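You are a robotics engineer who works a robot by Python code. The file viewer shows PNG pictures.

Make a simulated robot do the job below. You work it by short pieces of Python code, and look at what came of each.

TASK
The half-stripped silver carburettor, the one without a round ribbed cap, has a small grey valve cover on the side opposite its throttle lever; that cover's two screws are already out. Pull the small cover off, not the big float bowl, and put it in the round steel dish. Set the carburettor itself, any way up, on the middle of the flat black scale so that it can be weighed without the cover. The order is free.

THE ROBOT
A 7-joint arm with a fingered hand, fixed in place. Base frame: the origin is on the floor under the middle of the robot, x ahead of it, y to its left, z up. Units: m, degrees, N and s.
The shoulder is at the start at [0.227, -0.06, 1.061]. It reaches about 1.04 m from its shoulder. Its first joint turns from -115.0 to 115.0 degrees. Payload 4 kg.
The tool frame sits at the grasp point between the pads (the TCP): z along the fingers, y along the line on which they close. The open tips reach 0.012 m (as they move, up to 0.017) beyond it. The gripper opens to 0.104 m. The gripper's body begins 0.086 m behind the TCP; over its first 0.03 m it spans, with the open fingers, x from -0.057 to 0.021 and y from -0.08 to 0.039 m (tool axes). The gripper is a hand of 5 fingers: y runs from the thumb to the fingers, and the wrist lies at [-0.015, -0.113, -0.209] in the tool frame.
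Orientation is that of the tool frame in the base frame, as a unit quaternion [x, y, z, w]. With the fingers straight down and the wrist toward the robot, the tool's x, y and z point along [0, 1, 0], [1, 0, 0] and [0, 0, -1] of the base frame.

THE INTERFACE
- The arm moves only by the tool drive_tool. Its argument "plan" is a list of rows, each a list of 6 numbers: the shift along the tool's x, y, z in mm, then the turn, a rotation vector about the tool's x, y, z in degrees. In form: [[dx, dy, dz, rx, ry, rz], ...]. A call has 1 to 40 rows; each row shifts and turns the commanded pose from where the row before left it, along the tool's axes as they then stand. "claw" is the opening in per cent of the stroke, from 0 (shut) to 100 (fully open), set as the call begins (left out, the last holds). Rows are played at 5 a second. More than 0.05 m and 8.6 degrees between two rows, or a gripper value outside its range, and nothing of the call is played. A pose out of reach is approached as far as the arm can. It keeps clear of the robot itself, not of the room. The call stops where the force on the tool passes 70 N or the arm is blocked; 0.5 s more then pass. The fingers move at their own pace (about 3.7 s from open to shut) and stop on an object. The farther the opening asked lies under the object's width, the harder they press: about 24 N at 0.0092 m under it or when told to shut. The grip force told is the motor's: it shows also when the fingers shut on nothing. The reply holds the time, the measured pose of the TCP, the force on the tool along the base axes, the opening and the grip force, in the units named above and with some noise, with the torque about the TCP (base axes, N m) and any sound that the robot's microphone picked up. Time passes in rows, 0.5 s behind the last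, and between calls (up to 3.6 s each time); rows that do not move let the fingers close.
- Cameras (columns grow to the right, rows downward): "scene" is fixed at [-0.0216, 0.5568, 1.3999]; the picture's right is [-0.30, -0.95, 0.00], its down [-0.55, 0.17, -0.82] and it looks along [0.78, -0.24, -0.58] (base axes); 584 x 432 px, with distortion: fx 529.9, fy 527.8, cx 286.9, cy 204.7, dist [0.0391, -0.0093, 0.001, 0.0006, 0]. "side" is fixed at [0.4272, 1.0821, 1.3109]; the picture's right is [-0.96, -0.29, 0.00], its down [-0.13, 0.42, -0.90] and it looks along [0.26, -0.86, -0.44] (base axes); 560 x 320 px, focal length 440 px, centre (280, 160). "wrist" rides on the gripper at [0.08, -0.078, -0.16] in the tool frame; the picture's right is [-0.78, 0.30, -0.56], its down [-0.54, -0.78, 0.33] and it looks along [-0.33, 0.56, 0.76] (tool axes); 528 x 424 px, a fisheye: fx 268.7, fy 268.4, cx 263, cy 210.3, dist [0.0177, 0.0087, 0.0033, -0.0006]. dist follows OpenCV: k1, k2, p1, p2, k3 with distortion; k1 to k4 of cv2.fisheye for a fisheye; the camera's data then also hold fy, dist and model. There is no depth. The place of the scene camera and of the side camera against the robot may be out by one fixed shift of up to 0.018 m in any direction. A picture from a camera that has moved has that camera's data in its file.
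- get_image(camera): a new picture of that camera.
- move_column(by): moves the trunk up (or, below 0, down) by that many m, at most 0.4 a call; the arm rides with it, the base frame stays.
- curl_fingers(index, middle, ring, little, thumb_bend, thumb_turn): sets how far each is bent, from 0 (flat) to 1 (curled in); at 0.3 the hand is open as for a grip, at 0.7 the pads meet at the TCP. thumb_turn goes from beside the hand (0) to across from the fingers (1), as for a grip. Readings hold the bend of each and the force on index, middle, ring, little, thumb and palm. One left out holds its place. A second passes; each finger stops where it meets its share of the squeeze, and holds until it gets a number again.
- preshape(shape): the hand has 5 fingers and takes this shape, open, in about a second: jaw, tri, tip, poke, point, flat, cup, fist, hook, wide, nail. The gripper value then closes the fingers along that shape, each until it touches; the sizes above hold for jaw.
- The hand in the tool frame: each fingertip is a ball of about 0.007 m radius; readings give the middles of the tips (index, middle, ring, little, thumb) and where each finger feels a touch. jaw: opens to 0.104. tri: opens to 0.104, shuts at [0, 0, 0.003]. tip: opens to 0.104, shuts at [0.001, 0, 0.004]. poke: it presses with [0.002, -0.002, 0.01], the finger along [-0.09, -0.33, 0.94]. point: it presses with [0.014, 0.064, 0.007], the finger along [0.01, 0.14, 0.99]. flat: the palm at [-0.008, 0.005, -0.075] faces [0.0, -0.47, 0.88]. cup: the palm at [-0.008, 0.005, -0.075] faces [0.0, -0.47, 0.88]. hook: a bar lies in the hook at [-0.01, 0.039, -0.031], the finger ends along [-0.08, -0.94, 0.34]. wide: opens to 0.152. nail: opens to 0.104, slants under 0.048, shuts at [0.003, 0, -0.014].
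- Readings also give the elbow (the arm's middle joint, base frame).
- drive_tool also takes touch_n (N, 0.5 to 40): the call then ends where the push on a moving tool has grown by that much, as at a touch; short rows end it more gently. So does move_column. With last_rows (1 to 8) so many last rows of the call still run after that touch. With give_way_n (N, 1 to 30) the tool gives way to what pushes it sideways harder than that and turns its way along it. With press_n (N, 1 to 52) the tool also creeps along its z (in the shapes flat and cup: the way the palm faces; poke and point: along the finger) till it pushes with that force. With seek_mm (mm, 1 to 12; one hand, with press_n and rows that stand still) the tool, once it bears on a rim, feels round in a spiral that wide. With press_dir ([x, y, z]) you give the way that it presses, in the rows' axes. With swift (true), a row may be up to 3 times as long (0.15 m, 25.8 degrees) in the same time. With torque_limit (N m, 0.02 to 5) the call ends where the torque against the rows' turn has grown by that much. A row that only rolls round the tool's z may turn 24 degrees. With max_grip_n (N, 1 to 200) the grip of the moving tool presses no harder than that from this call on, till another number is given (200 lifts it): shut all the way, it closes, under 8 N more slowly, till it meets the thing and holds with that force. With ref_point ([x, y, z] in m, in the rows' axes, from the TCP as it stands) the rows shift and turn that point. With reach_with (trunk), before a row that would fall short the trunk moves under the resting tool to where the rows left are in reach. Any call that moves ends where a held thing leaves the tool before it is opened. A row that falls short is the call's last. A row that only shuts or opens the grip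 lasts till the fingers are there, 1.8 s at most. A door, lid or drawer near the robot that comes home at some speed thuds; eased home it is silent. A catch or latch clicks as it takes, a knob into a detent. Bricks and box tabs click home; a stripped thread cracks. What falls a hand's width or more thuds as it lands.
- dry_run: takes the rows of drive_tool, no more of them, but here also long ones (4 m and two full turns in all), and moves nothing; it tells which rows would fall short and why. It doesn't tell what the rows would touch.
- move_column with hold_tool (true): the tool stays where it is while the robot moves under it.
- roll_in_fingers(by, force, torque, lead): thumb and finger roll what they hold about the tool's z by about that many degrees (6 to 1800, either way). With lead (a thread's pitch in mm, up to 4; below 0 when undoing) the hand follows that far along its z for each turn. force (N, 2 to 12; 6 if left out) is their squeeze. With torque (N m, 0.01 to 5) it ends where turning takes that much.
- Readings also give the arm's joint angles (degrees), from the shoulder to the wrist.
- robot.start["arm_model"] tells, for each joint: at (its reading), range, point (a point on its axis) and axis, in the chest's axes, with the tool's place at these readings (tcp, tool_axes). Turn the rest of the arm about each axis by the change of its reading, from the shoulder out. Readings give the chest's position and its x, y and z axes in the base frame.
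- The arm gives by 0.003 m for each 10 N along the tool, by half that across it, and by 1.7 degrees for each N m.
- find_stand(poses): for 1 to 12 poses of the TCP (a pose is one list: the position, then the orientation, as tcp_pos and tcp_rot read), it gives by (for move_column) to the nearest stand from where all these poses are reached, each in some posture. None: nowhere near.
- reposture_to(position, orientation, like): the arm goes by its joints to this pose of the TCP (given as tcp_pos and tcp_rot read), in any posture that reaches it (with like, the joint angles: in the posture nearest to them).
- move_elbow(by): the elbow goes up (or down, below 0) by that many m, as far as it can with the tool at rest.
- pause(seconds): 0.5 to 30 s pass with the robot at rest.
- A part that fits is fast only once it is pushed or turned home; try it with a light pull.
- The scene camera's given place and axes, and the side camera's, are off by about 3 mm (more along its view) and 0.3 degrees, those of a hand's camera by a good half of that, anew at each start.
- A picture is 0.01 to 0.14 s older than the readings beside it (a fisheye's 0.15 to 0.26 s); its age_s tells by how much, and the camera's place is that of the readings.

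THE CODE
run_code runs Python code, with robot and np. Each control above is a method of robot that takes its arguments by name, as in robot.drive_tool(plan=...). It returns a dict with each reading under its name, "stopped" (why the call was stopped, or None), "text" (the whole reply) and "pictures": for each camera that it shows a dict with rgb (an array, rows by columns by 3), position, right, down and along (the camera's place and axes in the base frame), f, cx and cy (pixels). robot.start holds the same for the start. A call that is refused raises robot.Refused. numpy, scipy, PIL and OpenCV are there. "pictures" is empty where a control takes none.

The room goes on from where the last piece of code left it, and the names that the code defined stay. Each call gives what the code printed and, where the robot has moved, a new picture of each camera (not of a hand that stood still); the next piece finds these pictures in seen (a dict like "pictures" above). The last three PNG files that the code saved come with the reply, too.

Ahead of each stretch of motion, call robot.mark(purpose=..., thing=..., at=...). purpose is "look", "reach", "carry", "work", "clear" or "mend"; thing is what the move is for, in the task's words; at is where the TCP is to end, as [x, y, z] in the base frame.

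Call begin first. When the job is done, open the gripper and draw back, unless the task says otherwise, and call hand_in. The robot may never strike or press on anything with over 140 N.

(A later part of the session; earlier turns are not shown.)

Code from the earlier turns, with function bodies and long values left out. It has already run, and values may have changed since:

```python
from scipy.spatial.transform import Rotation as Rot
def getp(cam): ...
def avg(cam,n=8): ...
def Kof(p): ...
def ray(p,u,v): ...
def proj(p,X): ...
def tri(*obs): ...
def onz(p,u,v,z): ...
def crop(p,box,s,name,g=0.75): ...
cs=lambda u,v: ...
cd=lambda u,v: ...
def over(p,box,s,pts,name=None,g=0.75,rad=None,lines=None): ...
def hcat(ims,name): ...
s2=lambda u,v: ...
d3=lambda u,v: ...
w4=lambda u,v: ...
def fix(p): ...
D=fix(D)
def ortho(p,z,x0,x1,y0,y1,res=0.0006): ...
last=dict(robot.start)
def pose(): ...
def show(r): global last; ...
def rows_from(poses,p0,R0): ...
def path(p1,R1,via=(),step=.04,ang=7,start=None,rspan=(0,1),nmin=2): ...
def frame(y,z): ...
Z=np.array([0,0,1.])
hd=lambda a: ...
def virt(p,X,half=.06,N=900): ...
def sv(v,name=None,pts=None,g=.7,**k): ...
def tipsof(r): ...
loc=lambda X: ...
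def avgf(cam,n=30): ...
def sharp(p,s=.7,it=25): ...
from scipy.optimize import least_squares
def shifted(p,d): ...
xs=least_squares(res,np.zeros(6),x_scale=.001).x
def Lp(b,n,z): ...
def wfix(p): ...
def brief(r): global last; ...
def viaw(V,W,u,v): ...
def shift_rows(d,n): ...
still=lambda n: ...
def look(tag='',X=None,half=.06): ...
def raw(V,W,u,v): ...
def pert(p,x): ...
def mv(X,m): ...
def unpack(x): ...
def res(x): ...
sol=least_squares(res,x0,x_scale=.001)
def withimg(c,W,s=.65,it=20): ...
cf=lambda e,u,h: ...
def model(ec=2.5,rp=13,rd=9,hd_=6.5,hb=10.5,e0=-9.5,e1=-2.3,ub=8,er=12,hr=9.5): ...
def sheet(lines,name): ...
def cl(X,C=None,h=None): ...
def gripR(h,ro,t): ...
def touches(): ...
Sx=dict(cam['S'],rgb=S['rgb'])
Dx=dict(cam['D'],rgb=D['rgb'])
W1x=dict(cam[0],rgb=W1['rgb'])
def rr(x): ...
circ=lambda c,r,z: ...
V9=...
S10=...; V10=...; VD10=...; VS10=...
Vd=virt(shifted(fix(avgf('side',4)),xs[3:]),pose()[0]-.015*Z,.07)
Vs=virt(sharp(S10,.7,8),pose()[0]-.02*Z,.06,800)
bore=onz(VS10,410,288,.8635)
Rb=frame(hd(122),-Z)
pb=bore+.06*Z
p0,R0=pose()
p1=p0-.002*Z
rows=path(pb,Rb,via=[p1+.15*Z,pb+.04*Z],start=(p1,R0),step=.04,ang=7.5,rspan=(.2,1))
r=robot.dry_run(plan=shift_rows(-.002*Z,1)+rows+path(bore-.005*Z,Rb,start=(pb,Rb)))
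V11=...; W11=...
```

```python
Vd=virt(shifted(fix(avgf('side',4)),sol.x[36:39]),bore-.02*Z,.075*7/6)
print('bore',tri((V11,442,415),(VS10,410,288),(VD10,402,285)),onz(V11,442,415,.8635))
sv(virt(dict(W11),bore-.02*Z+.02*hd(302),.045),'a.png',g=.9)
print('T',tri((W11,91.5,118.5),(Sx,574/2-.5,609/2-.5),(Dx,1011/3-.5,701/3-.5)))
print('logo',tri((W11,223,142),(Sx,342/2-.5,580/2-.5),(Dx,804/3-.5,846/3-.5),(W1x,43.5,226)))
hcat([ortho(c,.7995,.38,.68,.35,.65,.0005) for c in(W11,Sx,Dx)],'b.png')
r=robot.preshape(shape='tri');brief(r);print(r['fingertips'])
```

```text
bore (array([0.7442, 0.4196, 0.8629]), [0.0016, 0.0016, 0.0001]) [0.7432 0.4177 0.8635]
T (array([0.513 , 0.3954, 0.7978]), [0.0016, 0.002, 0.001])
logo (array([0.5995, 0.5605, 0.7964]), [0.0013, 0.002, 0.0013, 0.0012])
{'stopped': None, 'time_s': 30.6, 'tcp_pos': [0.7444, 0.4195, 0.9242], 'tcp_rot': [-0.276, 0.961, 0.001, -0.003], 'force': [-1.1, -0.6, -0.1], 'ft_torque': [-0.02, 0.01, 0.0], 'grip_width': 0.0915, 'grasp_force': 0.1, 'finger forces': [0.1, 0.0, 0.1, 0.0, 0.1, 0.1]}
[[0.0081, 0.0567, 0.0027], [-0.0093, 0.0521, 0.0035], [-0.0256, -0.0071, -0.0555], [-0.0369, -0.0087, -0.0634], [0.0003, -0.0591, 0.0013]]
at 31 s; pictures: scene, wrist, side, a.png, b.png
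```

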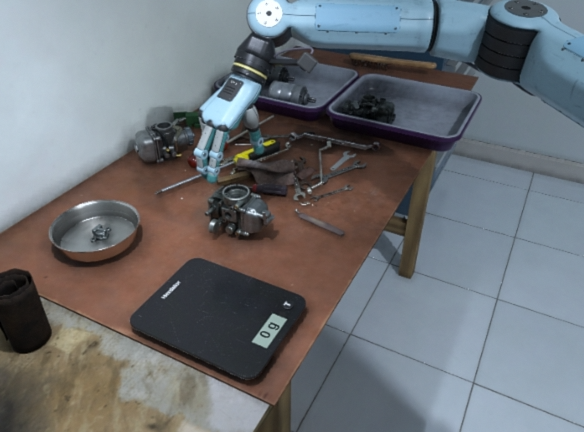

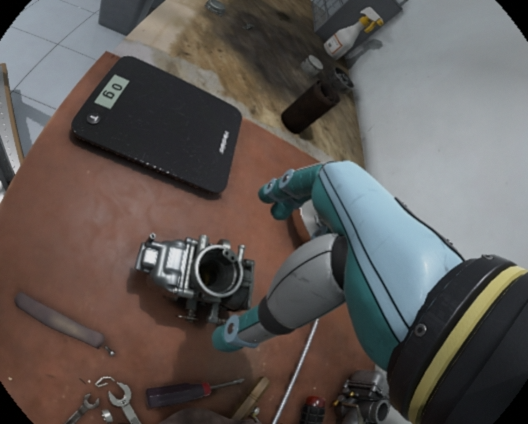

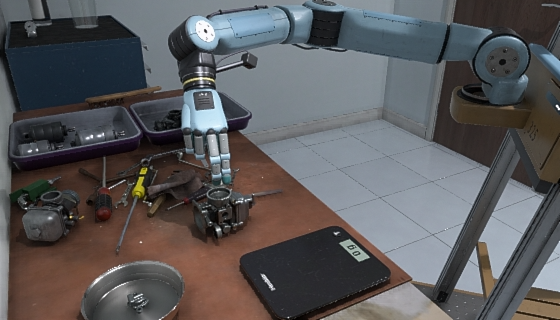

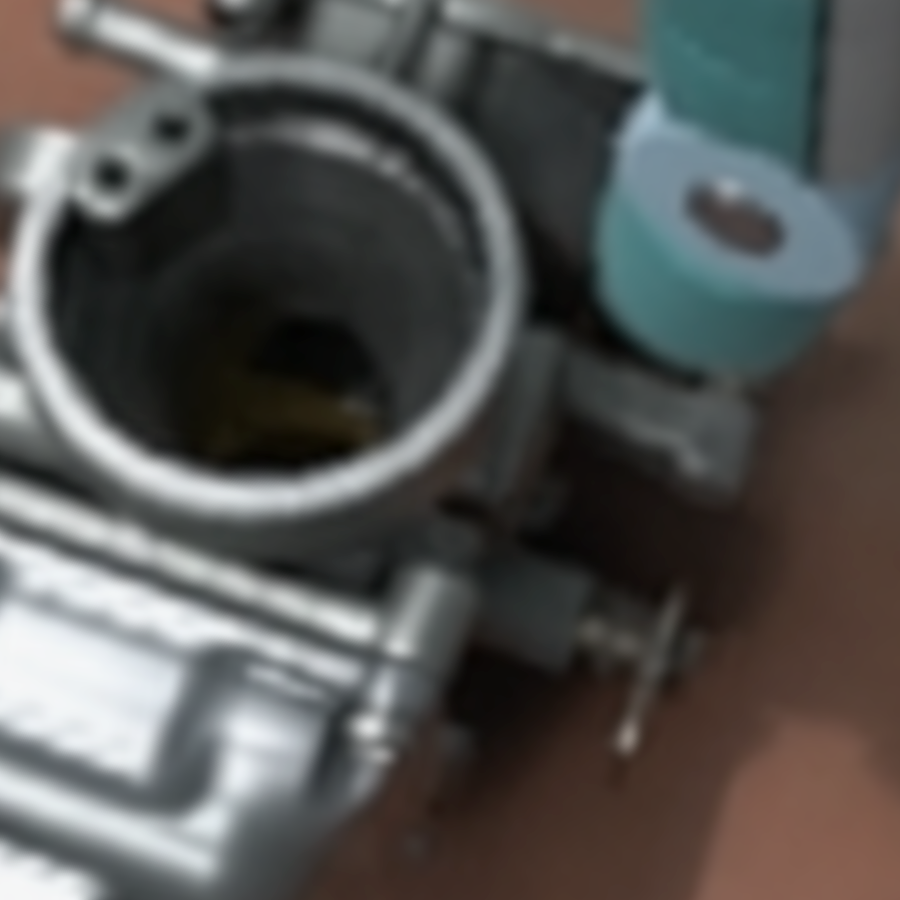

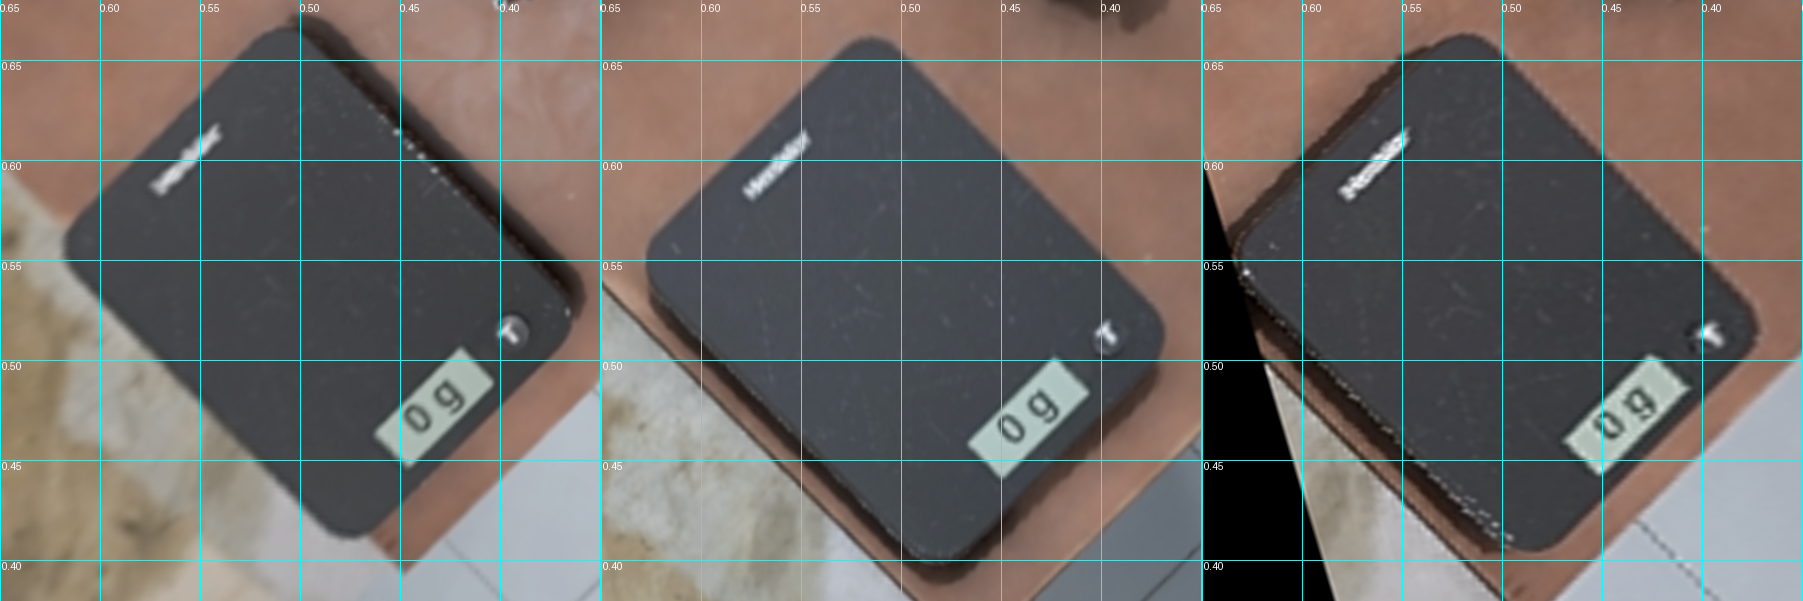

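```python
bore=np.array([.7437,.4188,.8632])
pgc=bore-.0042*Z
robot.mark(purpose='reach',thing='half-stripped silver carburettor',at=[float(x) for x in pgc])
brief(robot.drive_tool(plan=path(pgc,Rb,step=.02,nmin=6),claw=62))
def touches2():
    R=Rot.from_quat(last['tcp_rot'])
    for i in (0,1,4): print(i,last['fingertips'][i],last.get('touch',[None]*5)[i])
touches2();print([cl(x,bore,122) for x in tipsof(last)])
W12,V12=look(X=bore-.01*Z,half=.06);L12=dict(last)
S12=shifted(fix(avgf('scene',10)),sol.x[33:36]);sv(virt(sharp(S12,.7,8),bore-.01*Z,.075,800),'b.png')
```

```text
{'stopped': None, 'time_s': 32.5, 'tcp_pos': [0.7441, 0.4199, 0.86], 'tcp_rot': [-0.274, 0.962, 0.0, 0.0], 'force': [-0.3, -0.4, -0.4], 'ft_torque': [-0.03, -0.02, 0.0], 'grip_width': 0.0644, 'grasp_force': 0.0, 'finger forces': [0.1, 0.0, 0.0, 0.0, 0.0, 0.1]}
   ["joints allow a turn about the tool's z of: [230.0, -60.0]"]
0 [0.0076, 0.0383, 0.0036] None
1 [-0.0086, 0.0389, 0.0041] None
4 [-0.0002, -0.0394, 0.003] None
[array([ 6.5, 39. , -6.8]), array([-9.7, 39.6, -7.3]), array([-26.2,  -5.8,  51.3]), array([-37.9,  -7.8,  57.7]), array([ -1. , -38.7,  -6.2])]
at 33 s; pictures: scene, wrist, side, a.png, c.png, b.png
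```

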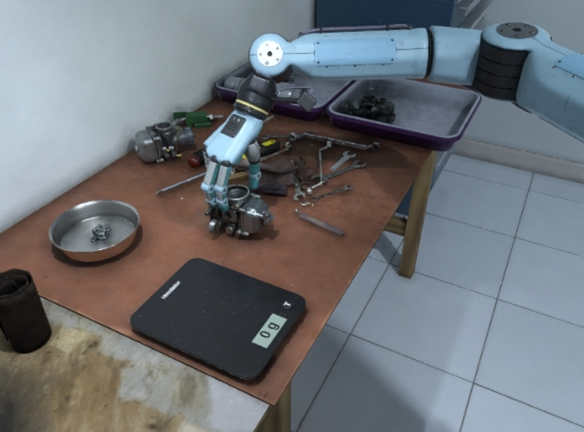

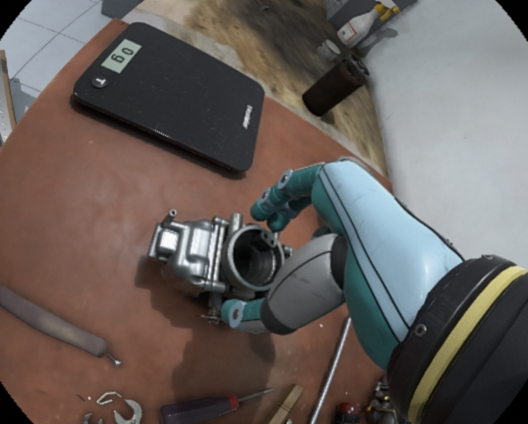

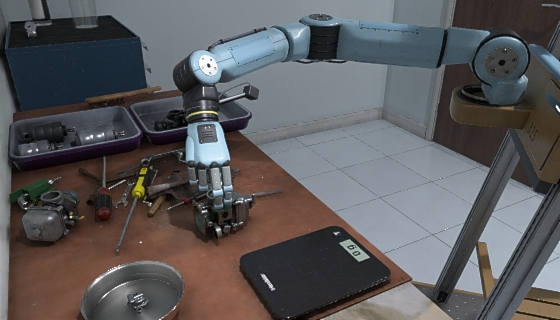

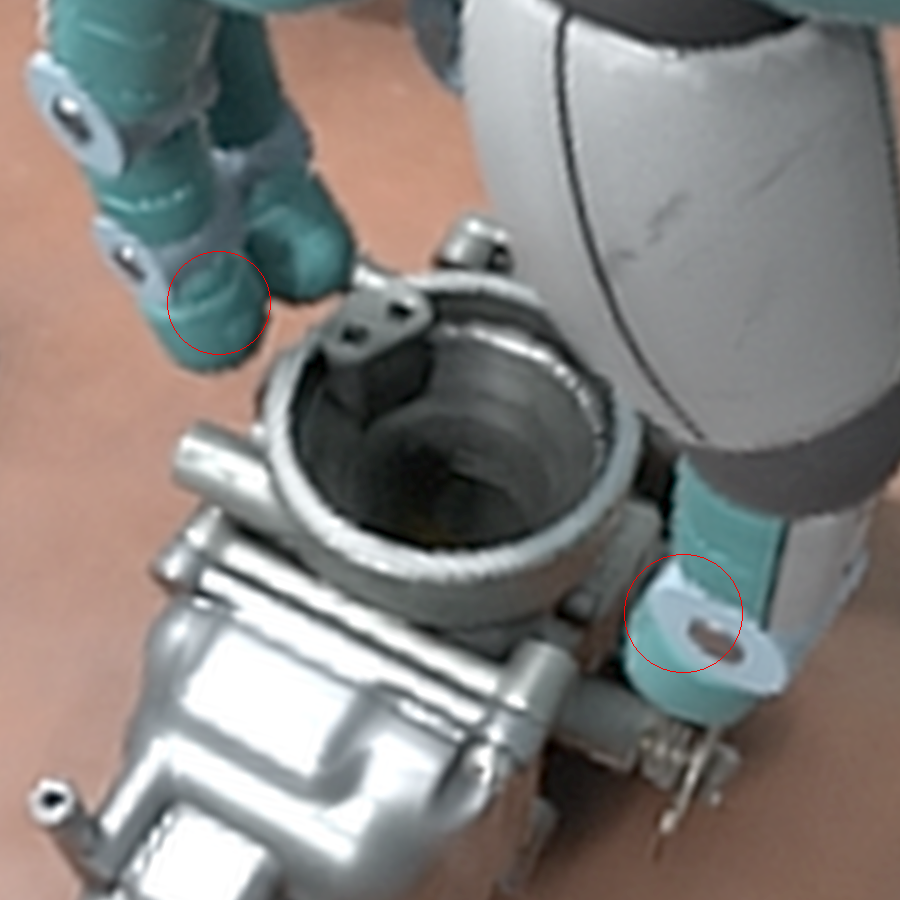

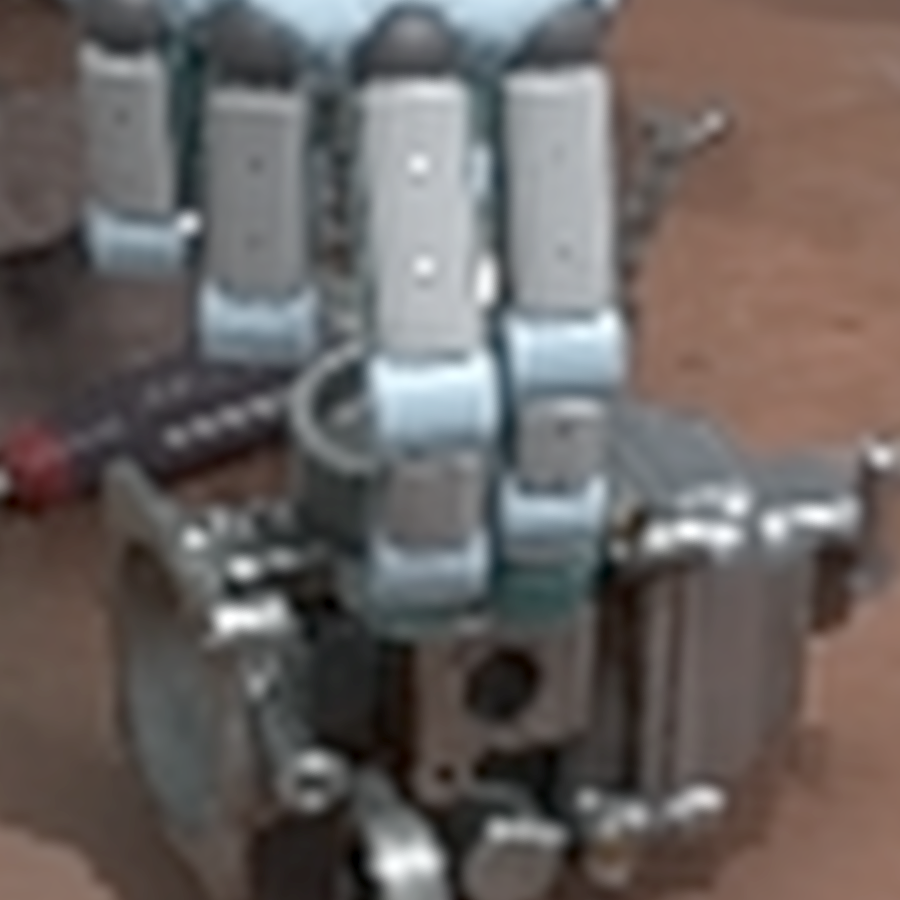

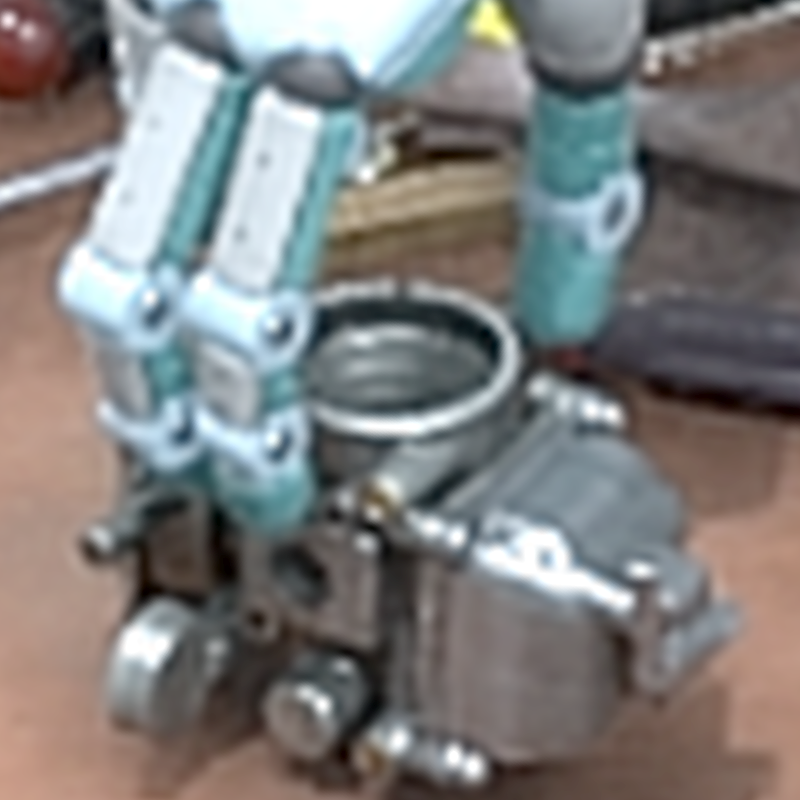

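```python
X,e=tri((V11,442,415),(V12,452,425),(VS10,410,288),(VD10,402,285));print(cl(X,bore,122),e,cl(onz(V12,452,425,.8632),bore,122))
X,e=tri((V11,612,467),(V12,655,507));print('block',cl(X,bore,122),e)
brief(robot.drive_tool(plan=shift_rows(-.0012*Z,1)+still(4),claw=0,max_grip_n=20));touches2()
print([cl(x,bore,122) for x in tipsof(last)])
W13,V13=look(X=bore-.01*Z,half=.06);L13=dict(last)
```

```text
[-0.5 -0.3 -1. ] [0.001, 0.002, 0.0025, 0.0004] [ 1.9 -2.2  0. ]
block [-23.4 -18.4 -30.4] [0.0004, 0.0004]
{'stopped': None, 'time_s': 34.1, 'tcp_pos': [0.7445, 0.4189, 0.8565], 'tcp_rot': [-0.274, 0.962, 0.001, 0.0], 'force': [-0.7, 0.5, 0.4], 'mean force': [-0.07, 0.76, 0.66], 'ft_torque': [0.07, 0.06, 0.05], 'grip_width': 0.0449, 'grasp_force': 19.7, 'finger forces': [4.4, 5.0, 0.1, 0.0, 7.4, 0.0], 'touch': [[0.0097, 0.0278, 0.0064], [-0.0124, 0.0316, 0.0095], None, None, [-0.0007, -0.0213, 0.0028]]}
   ['mean force: [-0.07, 0.76, 0.66]', 'touch: [[0.0097, 0.0278, 0.0064], [-0.0124, 0.0316, 0.0095], -, -, [-0.0007, -0.0213, 0.0028]]', "joints allow a turn about the tool's z of: [230.0, -60.0]"]
0 [0.0084, 0.0302, 0.0032] [0.0097, 0.0278, 0.0064]
1 [-0.0079, 0.0322, 0.0045] [-0.0124, 0.0316, 0.0095]
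4 [-0.0009, -0.0255, 0.0032] [-0.0007, -0.0213, 0.0028]
[array([ 7.6, 29.9, -9.8]), array([ -8.7,  31.8, -11.1]), array([-26.2,  -7.2,  48.2]), array([-36.6,  -8. ,  54.8]), array([ -1.5, -25.8,  -9.9])]
at 34 s; pictures: scene, wrist, side, a.png, c.png
```

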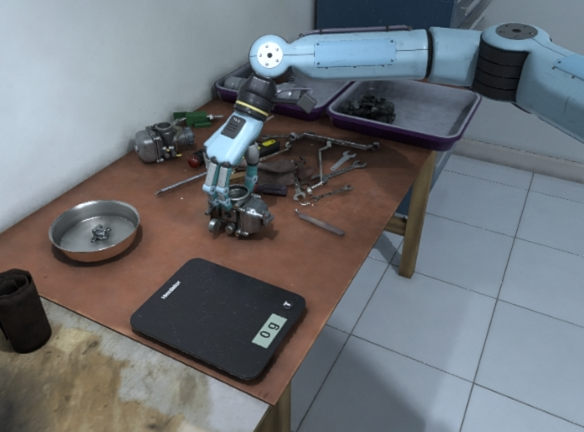

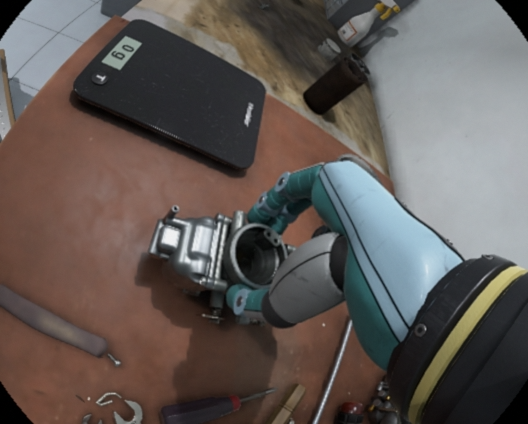

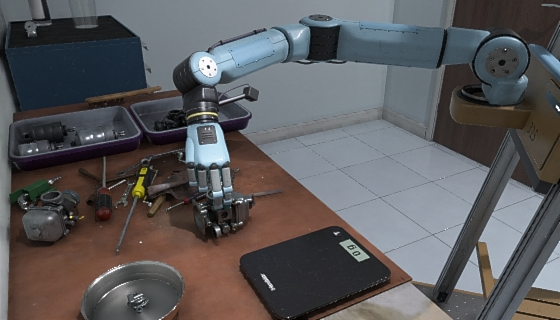

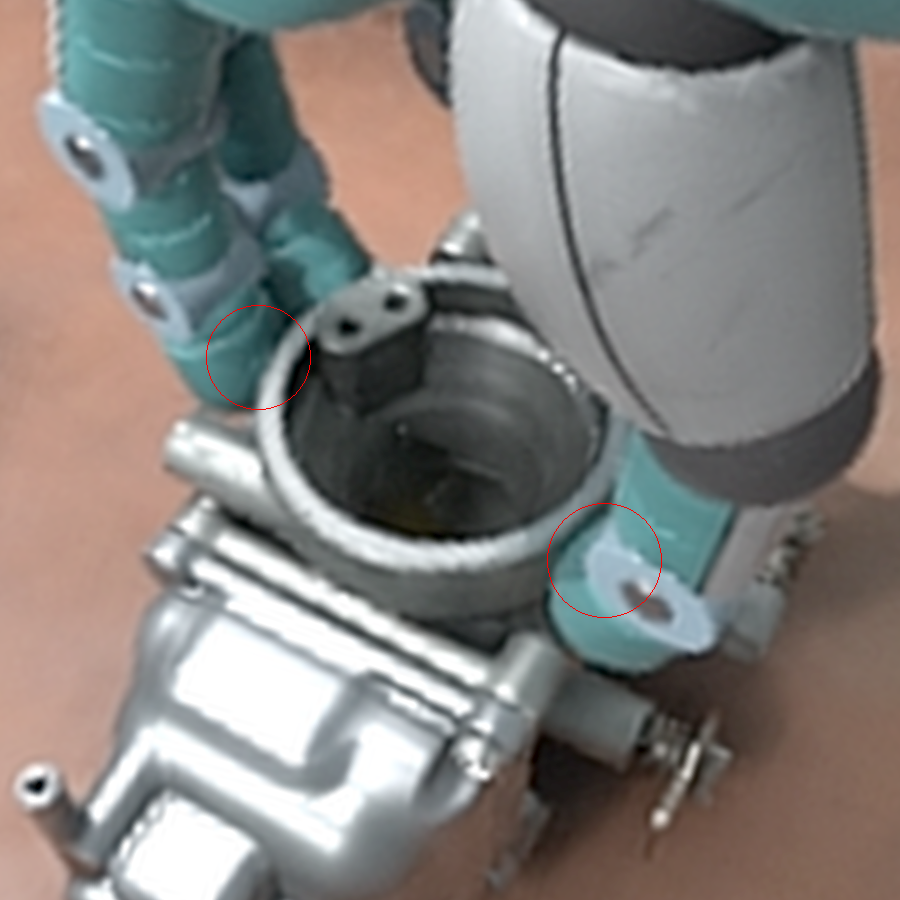

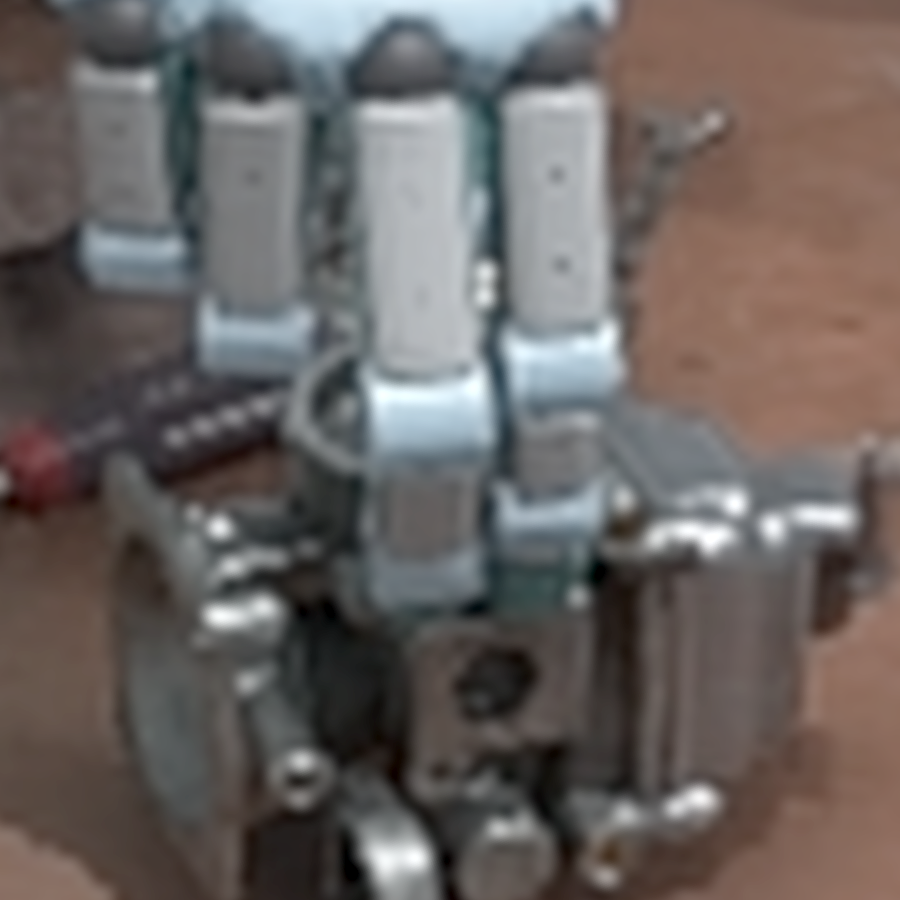

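```python
robot.mark(purpose='carry',thing='half-stripped silver carburettor',at=[.538,.500,.879])
brief(robot.drive_tool(plan=shift_rows(.003*Z,3)+shift_rows(.009*Z,3),claw=0,max_grip_n=24));touches2()
W14,V14=look(X=bore,half=.06);L14=dict(last)
S12=shifted(fix(avgf('scene',10)),sol.x[33:36]);sv(virt(sharp(S12,.7,8),bore-.01*Z,.075,800),'b.png')
```

```text
{'stopped': None, 'time_s': 35.9, 'tcp_pos': [0.7446, 0.4194, 0.8685], 'tcp_rot': [-0.274, 0.962, 0.0, 0.001], 'force': [0.2, -0.1, -3.7], 'ft_torque': [-0.01, 0.0, 0.02], 'grip_width': 0.039, 'grasp_force': 24.1, 'finger forces': [11.9, 10.1, 0.1, 0.0, 21.3, 0.0], 'touch': [[0.0086, 0.0247, 0.0041], [-0.0123, 0.0303, 0.0115], None, None, [0.0004, -0.0207, 0.0033]]}
   ['touch: [[0.0086, 0.0247, 0.0041], [-0.0123, 0.0303, 0.0115], -, -, [0.0004, -0.0207, 0.0033]]', "joints allow a turn about the tool's z of: [230.0, -60.0]"]
0 [0.0081, 0.029, 0.0036] [0.0086, 0.0247, 0.0041]
1 [-0.0089, 0.0323, 0.004] [-0.0123, 0.0303, 0.0115]
4 [0.0019, -0.0254, 0.0028] [0.0004, -0.0207, 0.0033]
at 36 s; pictures: scene, wrist, side, a.png, c.png, b.png
```

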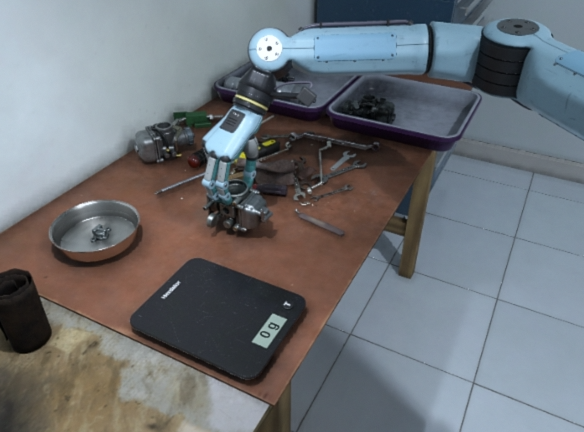

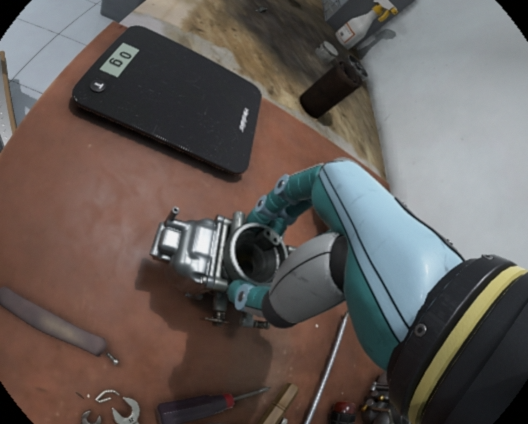

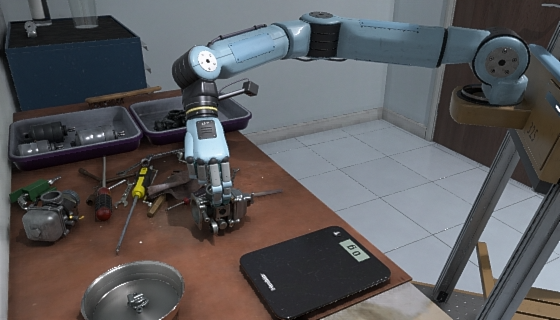

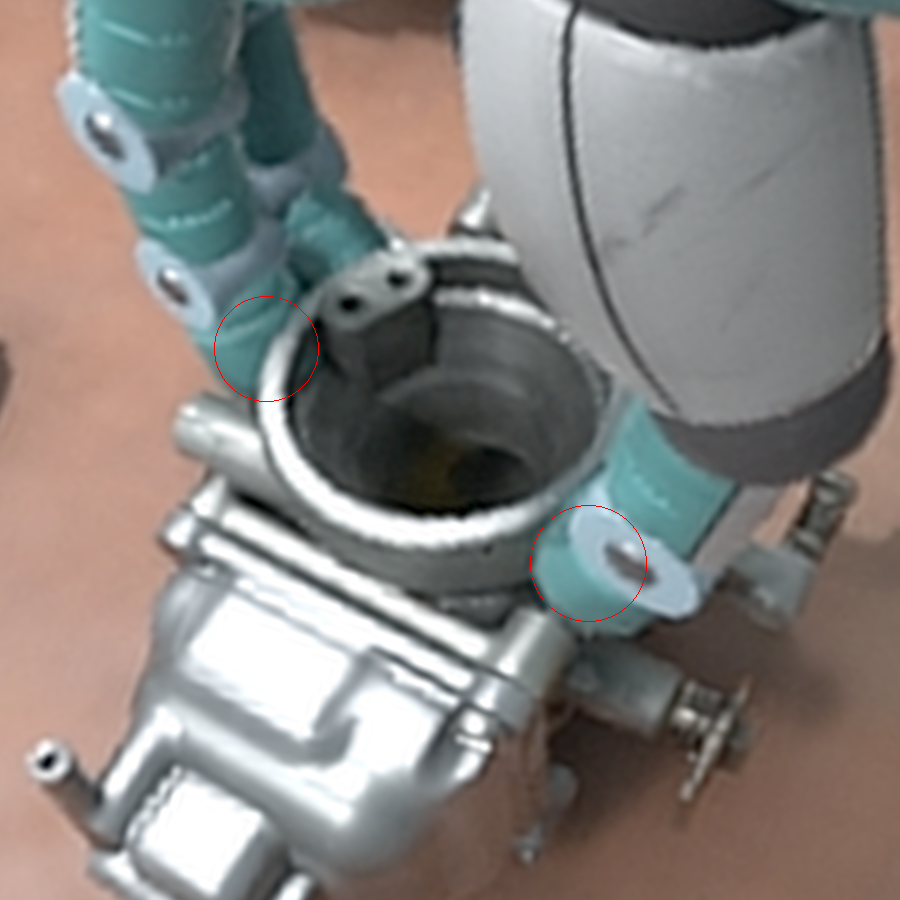

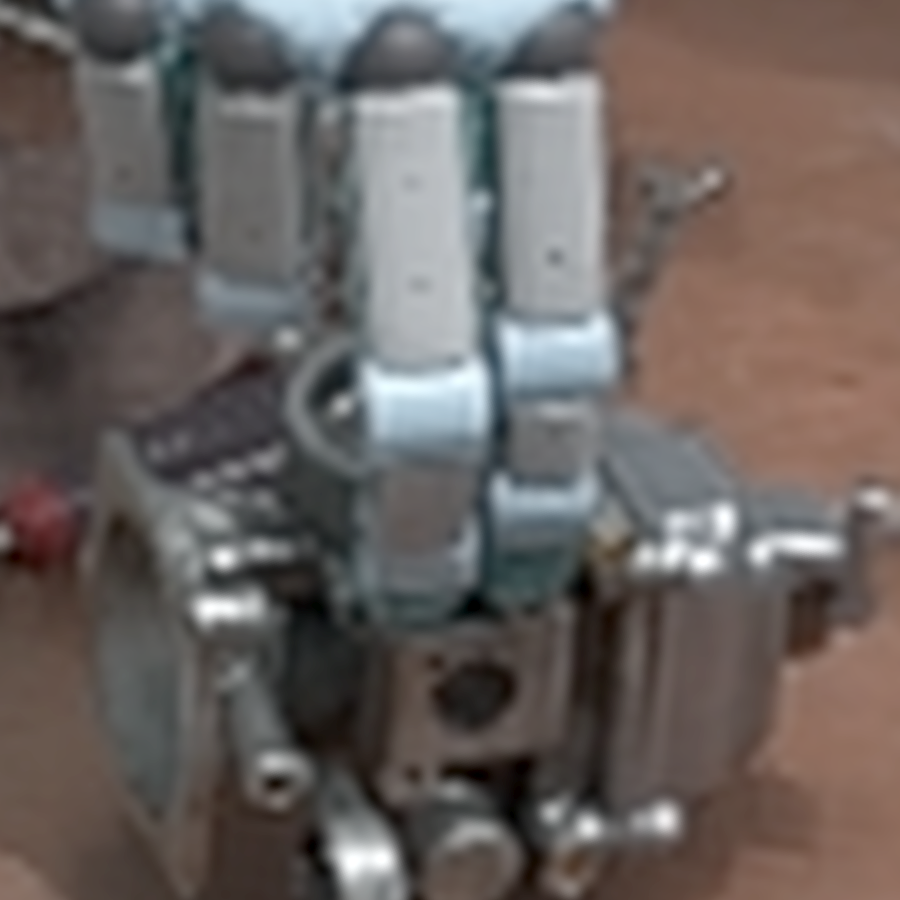

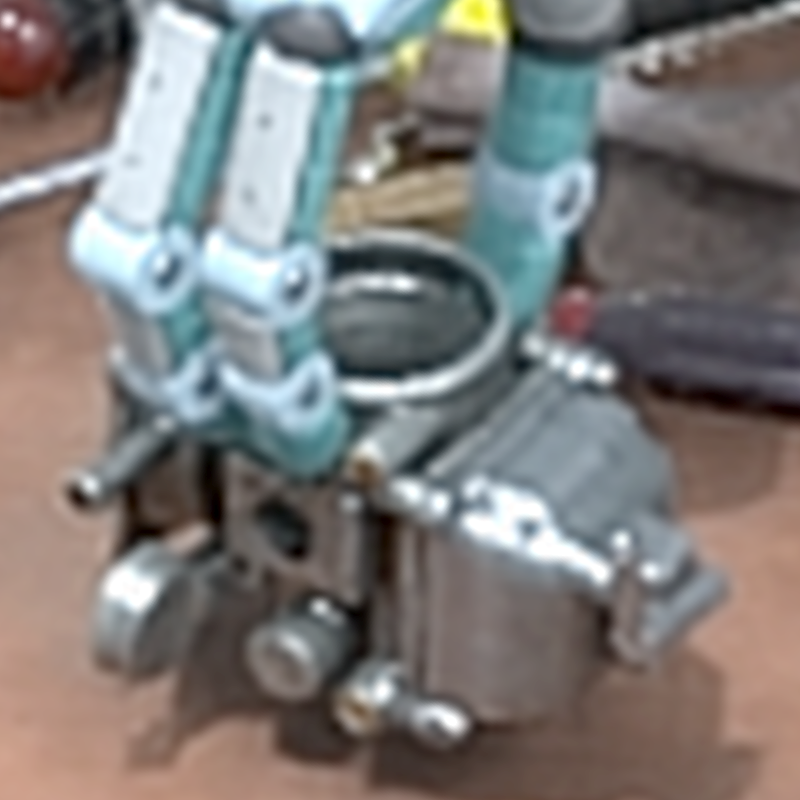

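```python
vS=virt(Sx,bore-.01*Z,.075,800);Dq=shifted(D,xs[3:]);vD12=virt(Dq,bore-.01*Z,.07);vD14=virt(Dq,bore,.07)
ob={'nipple':([(vS,97,545),(vD12,312,783)],[(vS,82,493),(vD14,276,782)]),
'btop':([(vS,376,500),(vD12,625,525)],[(vS,365,466),(vD14,610,540)]),
'knob':([(vS,297,715),(vD12,512,862)],[(vS,283,663),(vD14,470,865)]),
'seat':([(vS,300,578),(vD12,500,685)],[(vS,283,530),(vD14,475,693)]),
'bbot':([(vS,370,765),(vD12,610,858)],[(vS,355,716),(vD14,566,868)]),
'drain':([(vS,640,572),(vD12,880,455)],[(vS,622,538),(vD14,875,500)])}
A=np.array([tri(*v[0])[0] for v in ob.values()])
def rs(x):
    Y=Rot.from_rotvec(x[3:]).apply(A-bore)+bore+x[:3];o=[]
    for P0,P1,v in zip(A,Y,ob.values()):
        for a,b in zip(*v): o+=list((proj(b[0],P1)[0]-b[1:])-(proj(a[0],P0)[0]-a[1:]))
    return o
q=least_squares(rs,np.zeros(6),x_scale=.01);print(q.x[:3],np.degrees(q.x[3:]),np.round(q.fun))
Rt=Rot.from_rotvec(q.x[3:]);up=Rt.apply(Z);ax=np.cross(up,Z);Rfix=Rot.from_rotvec(ax/np.linalg.norm(ax)*np.arccos(up[2]));print(up)
p0,R0=pose();Rp=Rfix*R0
boff=Rfix.apply(bore+q.x[:3]-p0);print('bore rel tcp',boff)
# middle of the body lies ~6 mm toward the bowl from the bore
tgt=np.array([.534,.497,.8632+.020])-.006*hd(219)-boff;print(tgt)
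pa=tgt+.014*Z
rows=path(pa,Rp,via=[p0+.075*Z,pa+.05*Z],step=.025,ang=3)
print(len(rows),robot.dry_run(plan=rows+path(tgt-.005*Z,Rp,start=(pa,Rp)))['text'])
pp_,RR=p0.copy(),R0
for r_ in rows:
    pp_=pp_+RR.apply(np.array(r_[:3])/1000);RR=RR*Rot.from_rotvec(r_[3:],degrees=True);print(pp_)
```

```text
[0.     0.0015 0.0101] [-0.4877 -4.7243 -2.013 ] [  3.  -3.   3.  -1.  -5.  -1.   0.   6.  -1.  -2.   1.   1.   3.   1.
  -2.  -0.  -2.  -1.   2.   1.  -0.  11.  -5. -10.]
[-0.0822  0.0099  0.9966]
bore rel tcp [-0.0005  0.0009  0.0049]
[0.5391 0.4999 0.8783]
13 every row is in reach
fingertips at the last pose, as now bent (base frame): [[0.517, 0.52, 0.872], [0.529, 0.532, 0.872], [0.568, 0.508, 0.938], [0.579, 0.514, 0.942], [0.551, 0.478, 0.87]]
[0.7438 0.4197 0.8763]
[0.7377 0.4221 0.8905]
[0.7212 0.4286 0.9059]
[0.7013 0.4364 0.9158]
[0.6801 0.4447 0.9221]
[0.6584 0.4532 0.9258]
[0.6365 0.4618 0.9275]
[0.6145 0.4704 0.9273]
[0.5926 0.4789 0.9251]
[0.5712 0.4874 0.9202]
[0.551  0.4953 0.911 ]
[0.5408 0.4992 0.8999]
[0.5391 0.4999 0.8923]
at 36 s; pictures: scene, wrist, side
```

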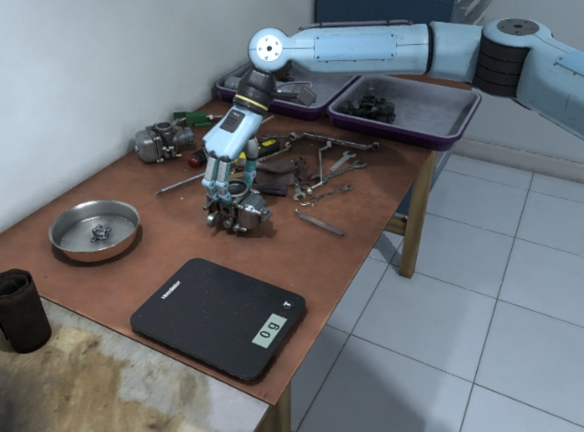

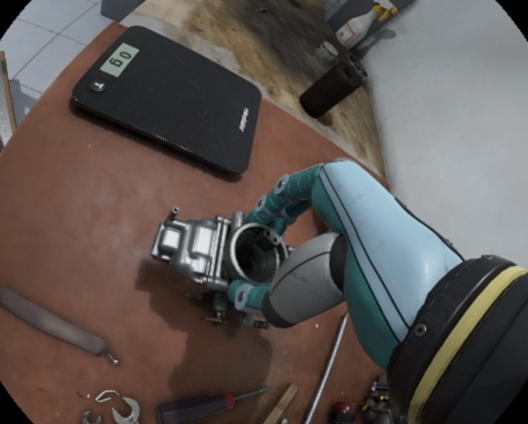

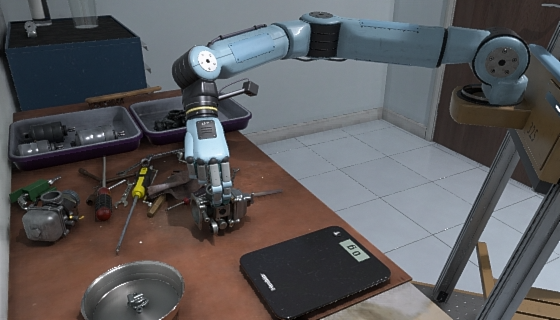

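```python
robot.mark(purpose='carry',thing='half-stripped silver carburettor',at=[float(x) for x in tgt])
brief(robot.drive_tool(plan=rows));touches2()
bn=pose()[0]+boff
W15,V15=look(X=bn-.01*Z,half=.06);L15=dict(last)
S15=shifted(fix(avgf('scene',10)),sol.x[33:36]);D15=shifted(fix(avgf('side',10)),xs[3:])
pred=(Rfix*Rt).apply(A-bore)+bn
vS15=virt(sharp(S15,.7,8),bn-.04*Z,.085,850);vD15=virt(D15,bn-.04*Z,.085,850)
hcat([sv(v,None,pred) for v in(vS15,vD15)],'b.png')
```

```text
{'stopped': None, 'time_s': 39.0, 'tcp_pos': [0.5368, 0.5008, 0.8945], 'tcp_rot': [-0.275, 0.961, 0.017, -0.037], 'force': [0.1, 0.1, -4.9], 'ft_torque': [0.01, -0.03, 0.02], 'grip_width': 0.0392, 'grasp_force': 24.1, 'finger forces': [10.7, 11.1, 0.0, 0.1, 21.9, 0.0], 'touch': [[0.008, 0.0245, 0.0044], [-0.0125, 0.0313, 0.0105], None, None, [-0.0023, -0.0204, 0.0032]]}
   ['touch: [[0.008, 0.0245, 0.0044], [-0.0125, 0.0313, 0.0105], -, -, [-0.0023, -0.0204, 0.0032]]', "joints allow a turn about the tool's z of: [250.0, -140.0]"]
0 [0.0089, 0.0283, 0.0037] [0.008, 0.0245, 0.0044]
1 [-0.0089, 0.0323, 0.004] [-0.0125, 0.0313, 0.0105]
4 [-0.0015, -0.025, 0.0032] [-0.0023, -0.0204, 0.0032]
at 39 s; pictures: scene, wrist, side, a.png, c.png, b.png
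```

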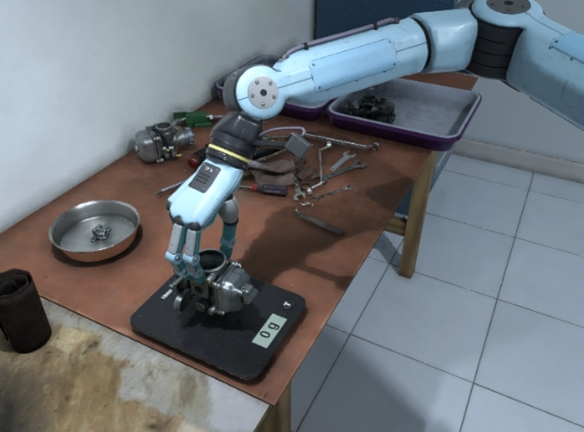

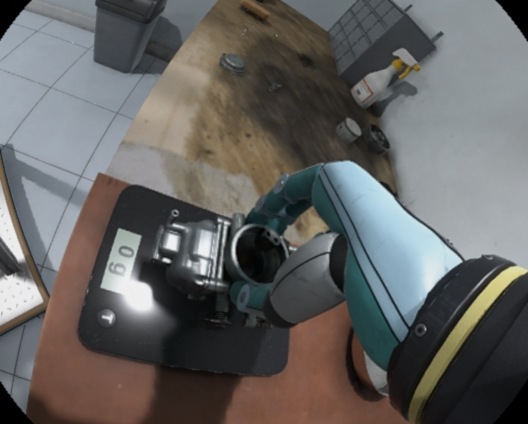

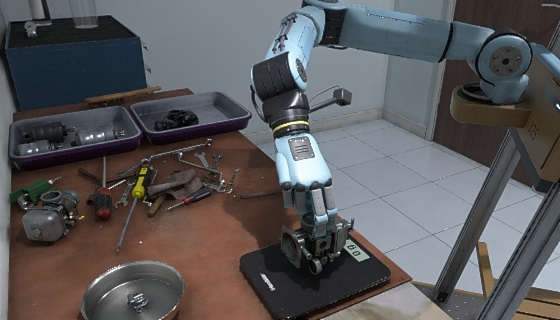

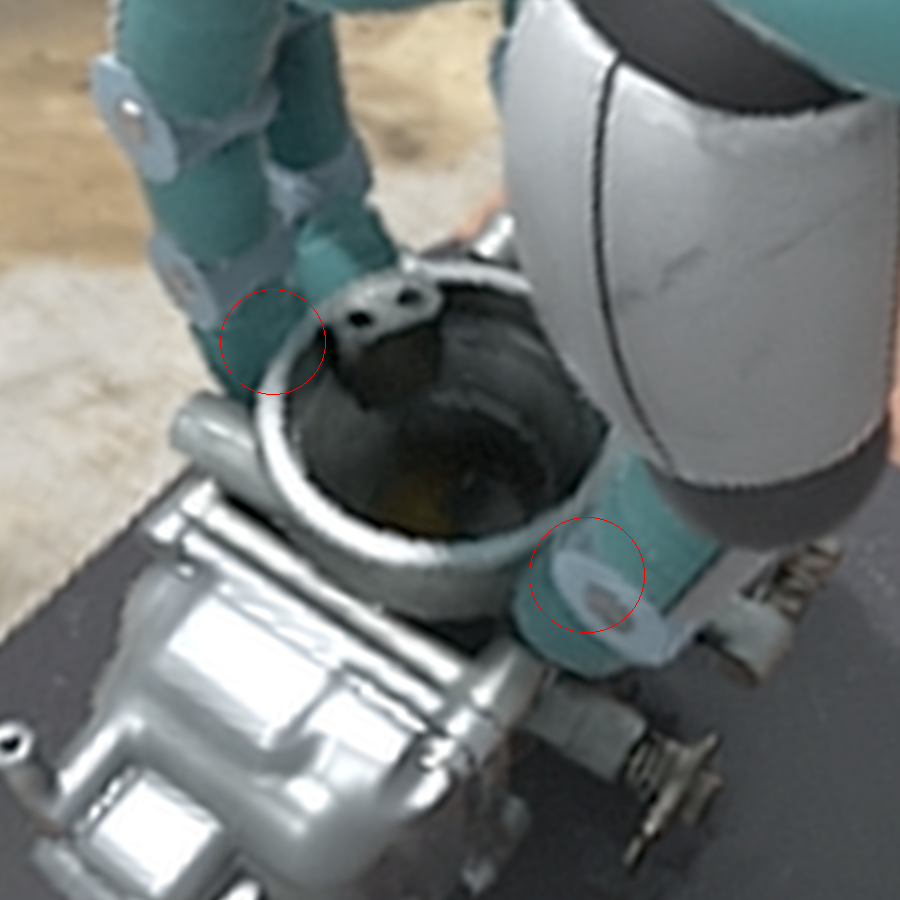

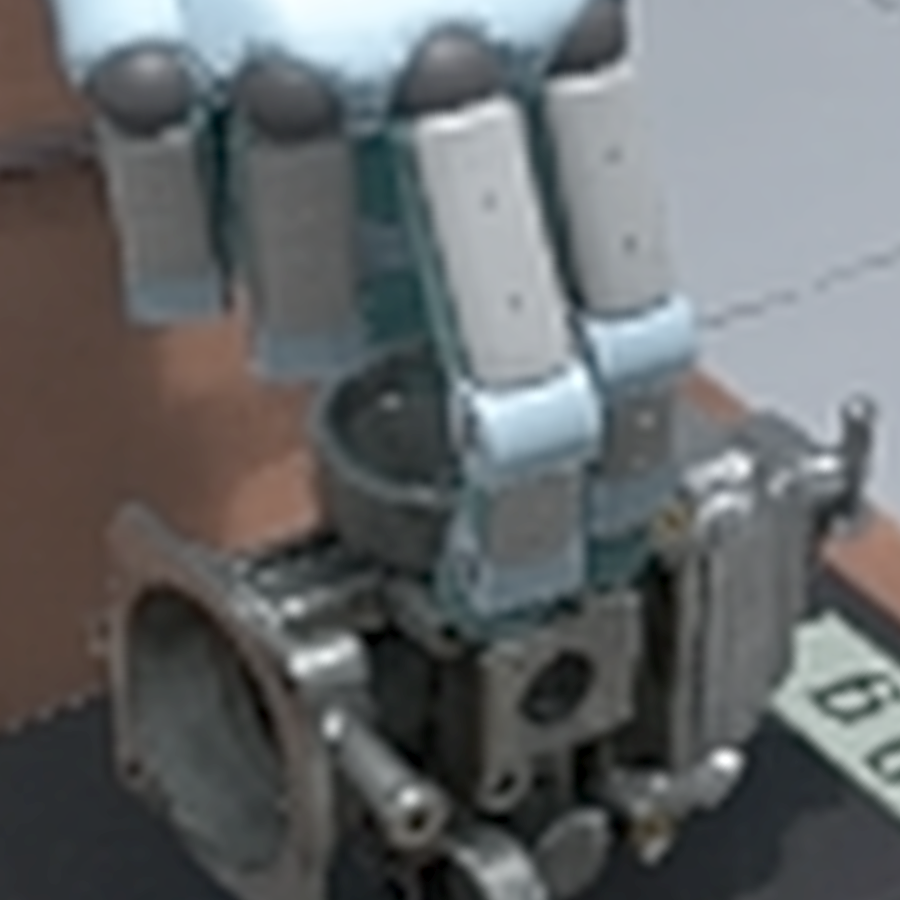

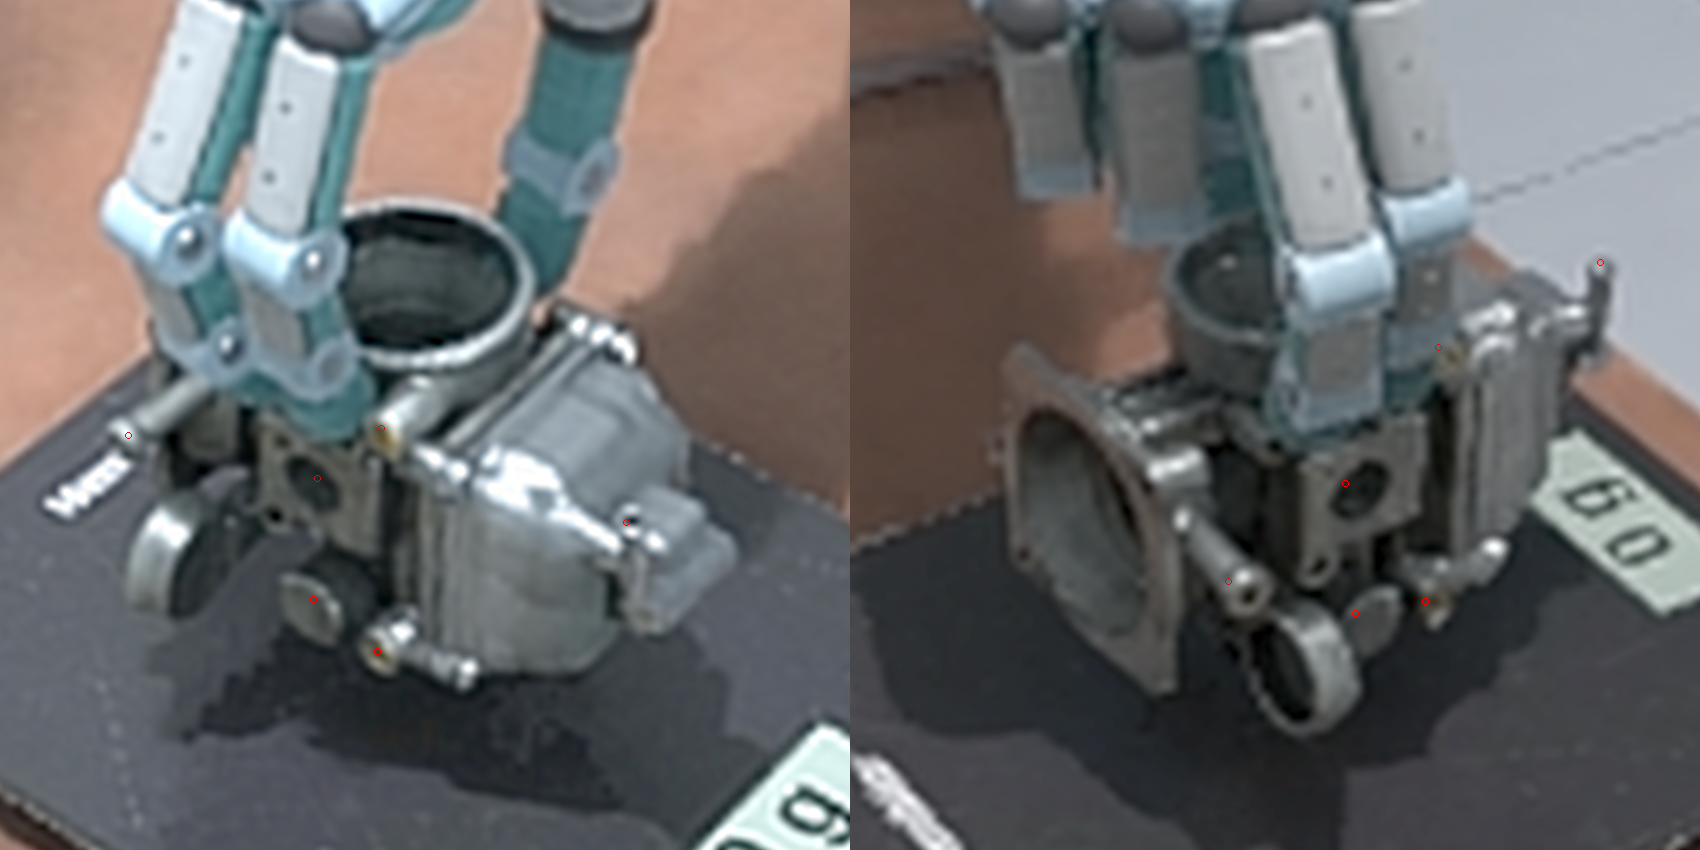

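```python
brief(robot.drive_tool(plan=shift_rows([.002,-.001,-.009],3)+shift_rows(-.014*Z,8),touch_n=3.5));touches2()
S16=avgf('scene',6);crop(S16,(120,200,320,390),5,'a.png')
```

```text
{'stopped': "stopped in row 11: the force on the tool changed by as much as was asked; the commanded pose now lies on the row's line, as far along as the tool got", 'time_s': 41.6, 'tcp_pos': [0.5412, 0.4992, 0.8773], 'tcp_rot': [-0.276, 0.96, 0.016, -0.037], 'force': [0.1, 0.7, -2.0], 'ft_torque': [0.01, -0.02, 0.03], 'grip_width': 0.0387, 'grasp_force': 24.3, 'finger forces': [11.3, 10.8, 0.1, 0.1, 21.3, 0.1], 'touch': [[0.0078, 0.0256, 0.0036], [-0.013, 0.0296, 0.0114], None, None, [-0.0011, -0.0211, 0.0035]]}
   ['touch: [[0.0078, 0.0256, 0.0036], [-0.013, 0.0296, 0.0114], -, -, [-0.0011, -0.0211, 0.0035]]', "joints allow a turn about the tool's z of: [40.0, -140.0]", "stopped in row 11: the force on the tool changed by as much as was asked; the commanded pose now lies on the row's line, as far along as the tool got"]
0 [0.0092, 0.0285, 0.0041] [0.0078, 0.0256, 0.0036]
1 [-0.0089, 0.0323, 0.004] [-0.013, 0.0296, 0.0114]
4 [-0.0001, -0.0251, 0.003] [-0.0011, -0.0211, 0.0035]
at 42 s; pictures: scene, wrist, side, a.png
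```

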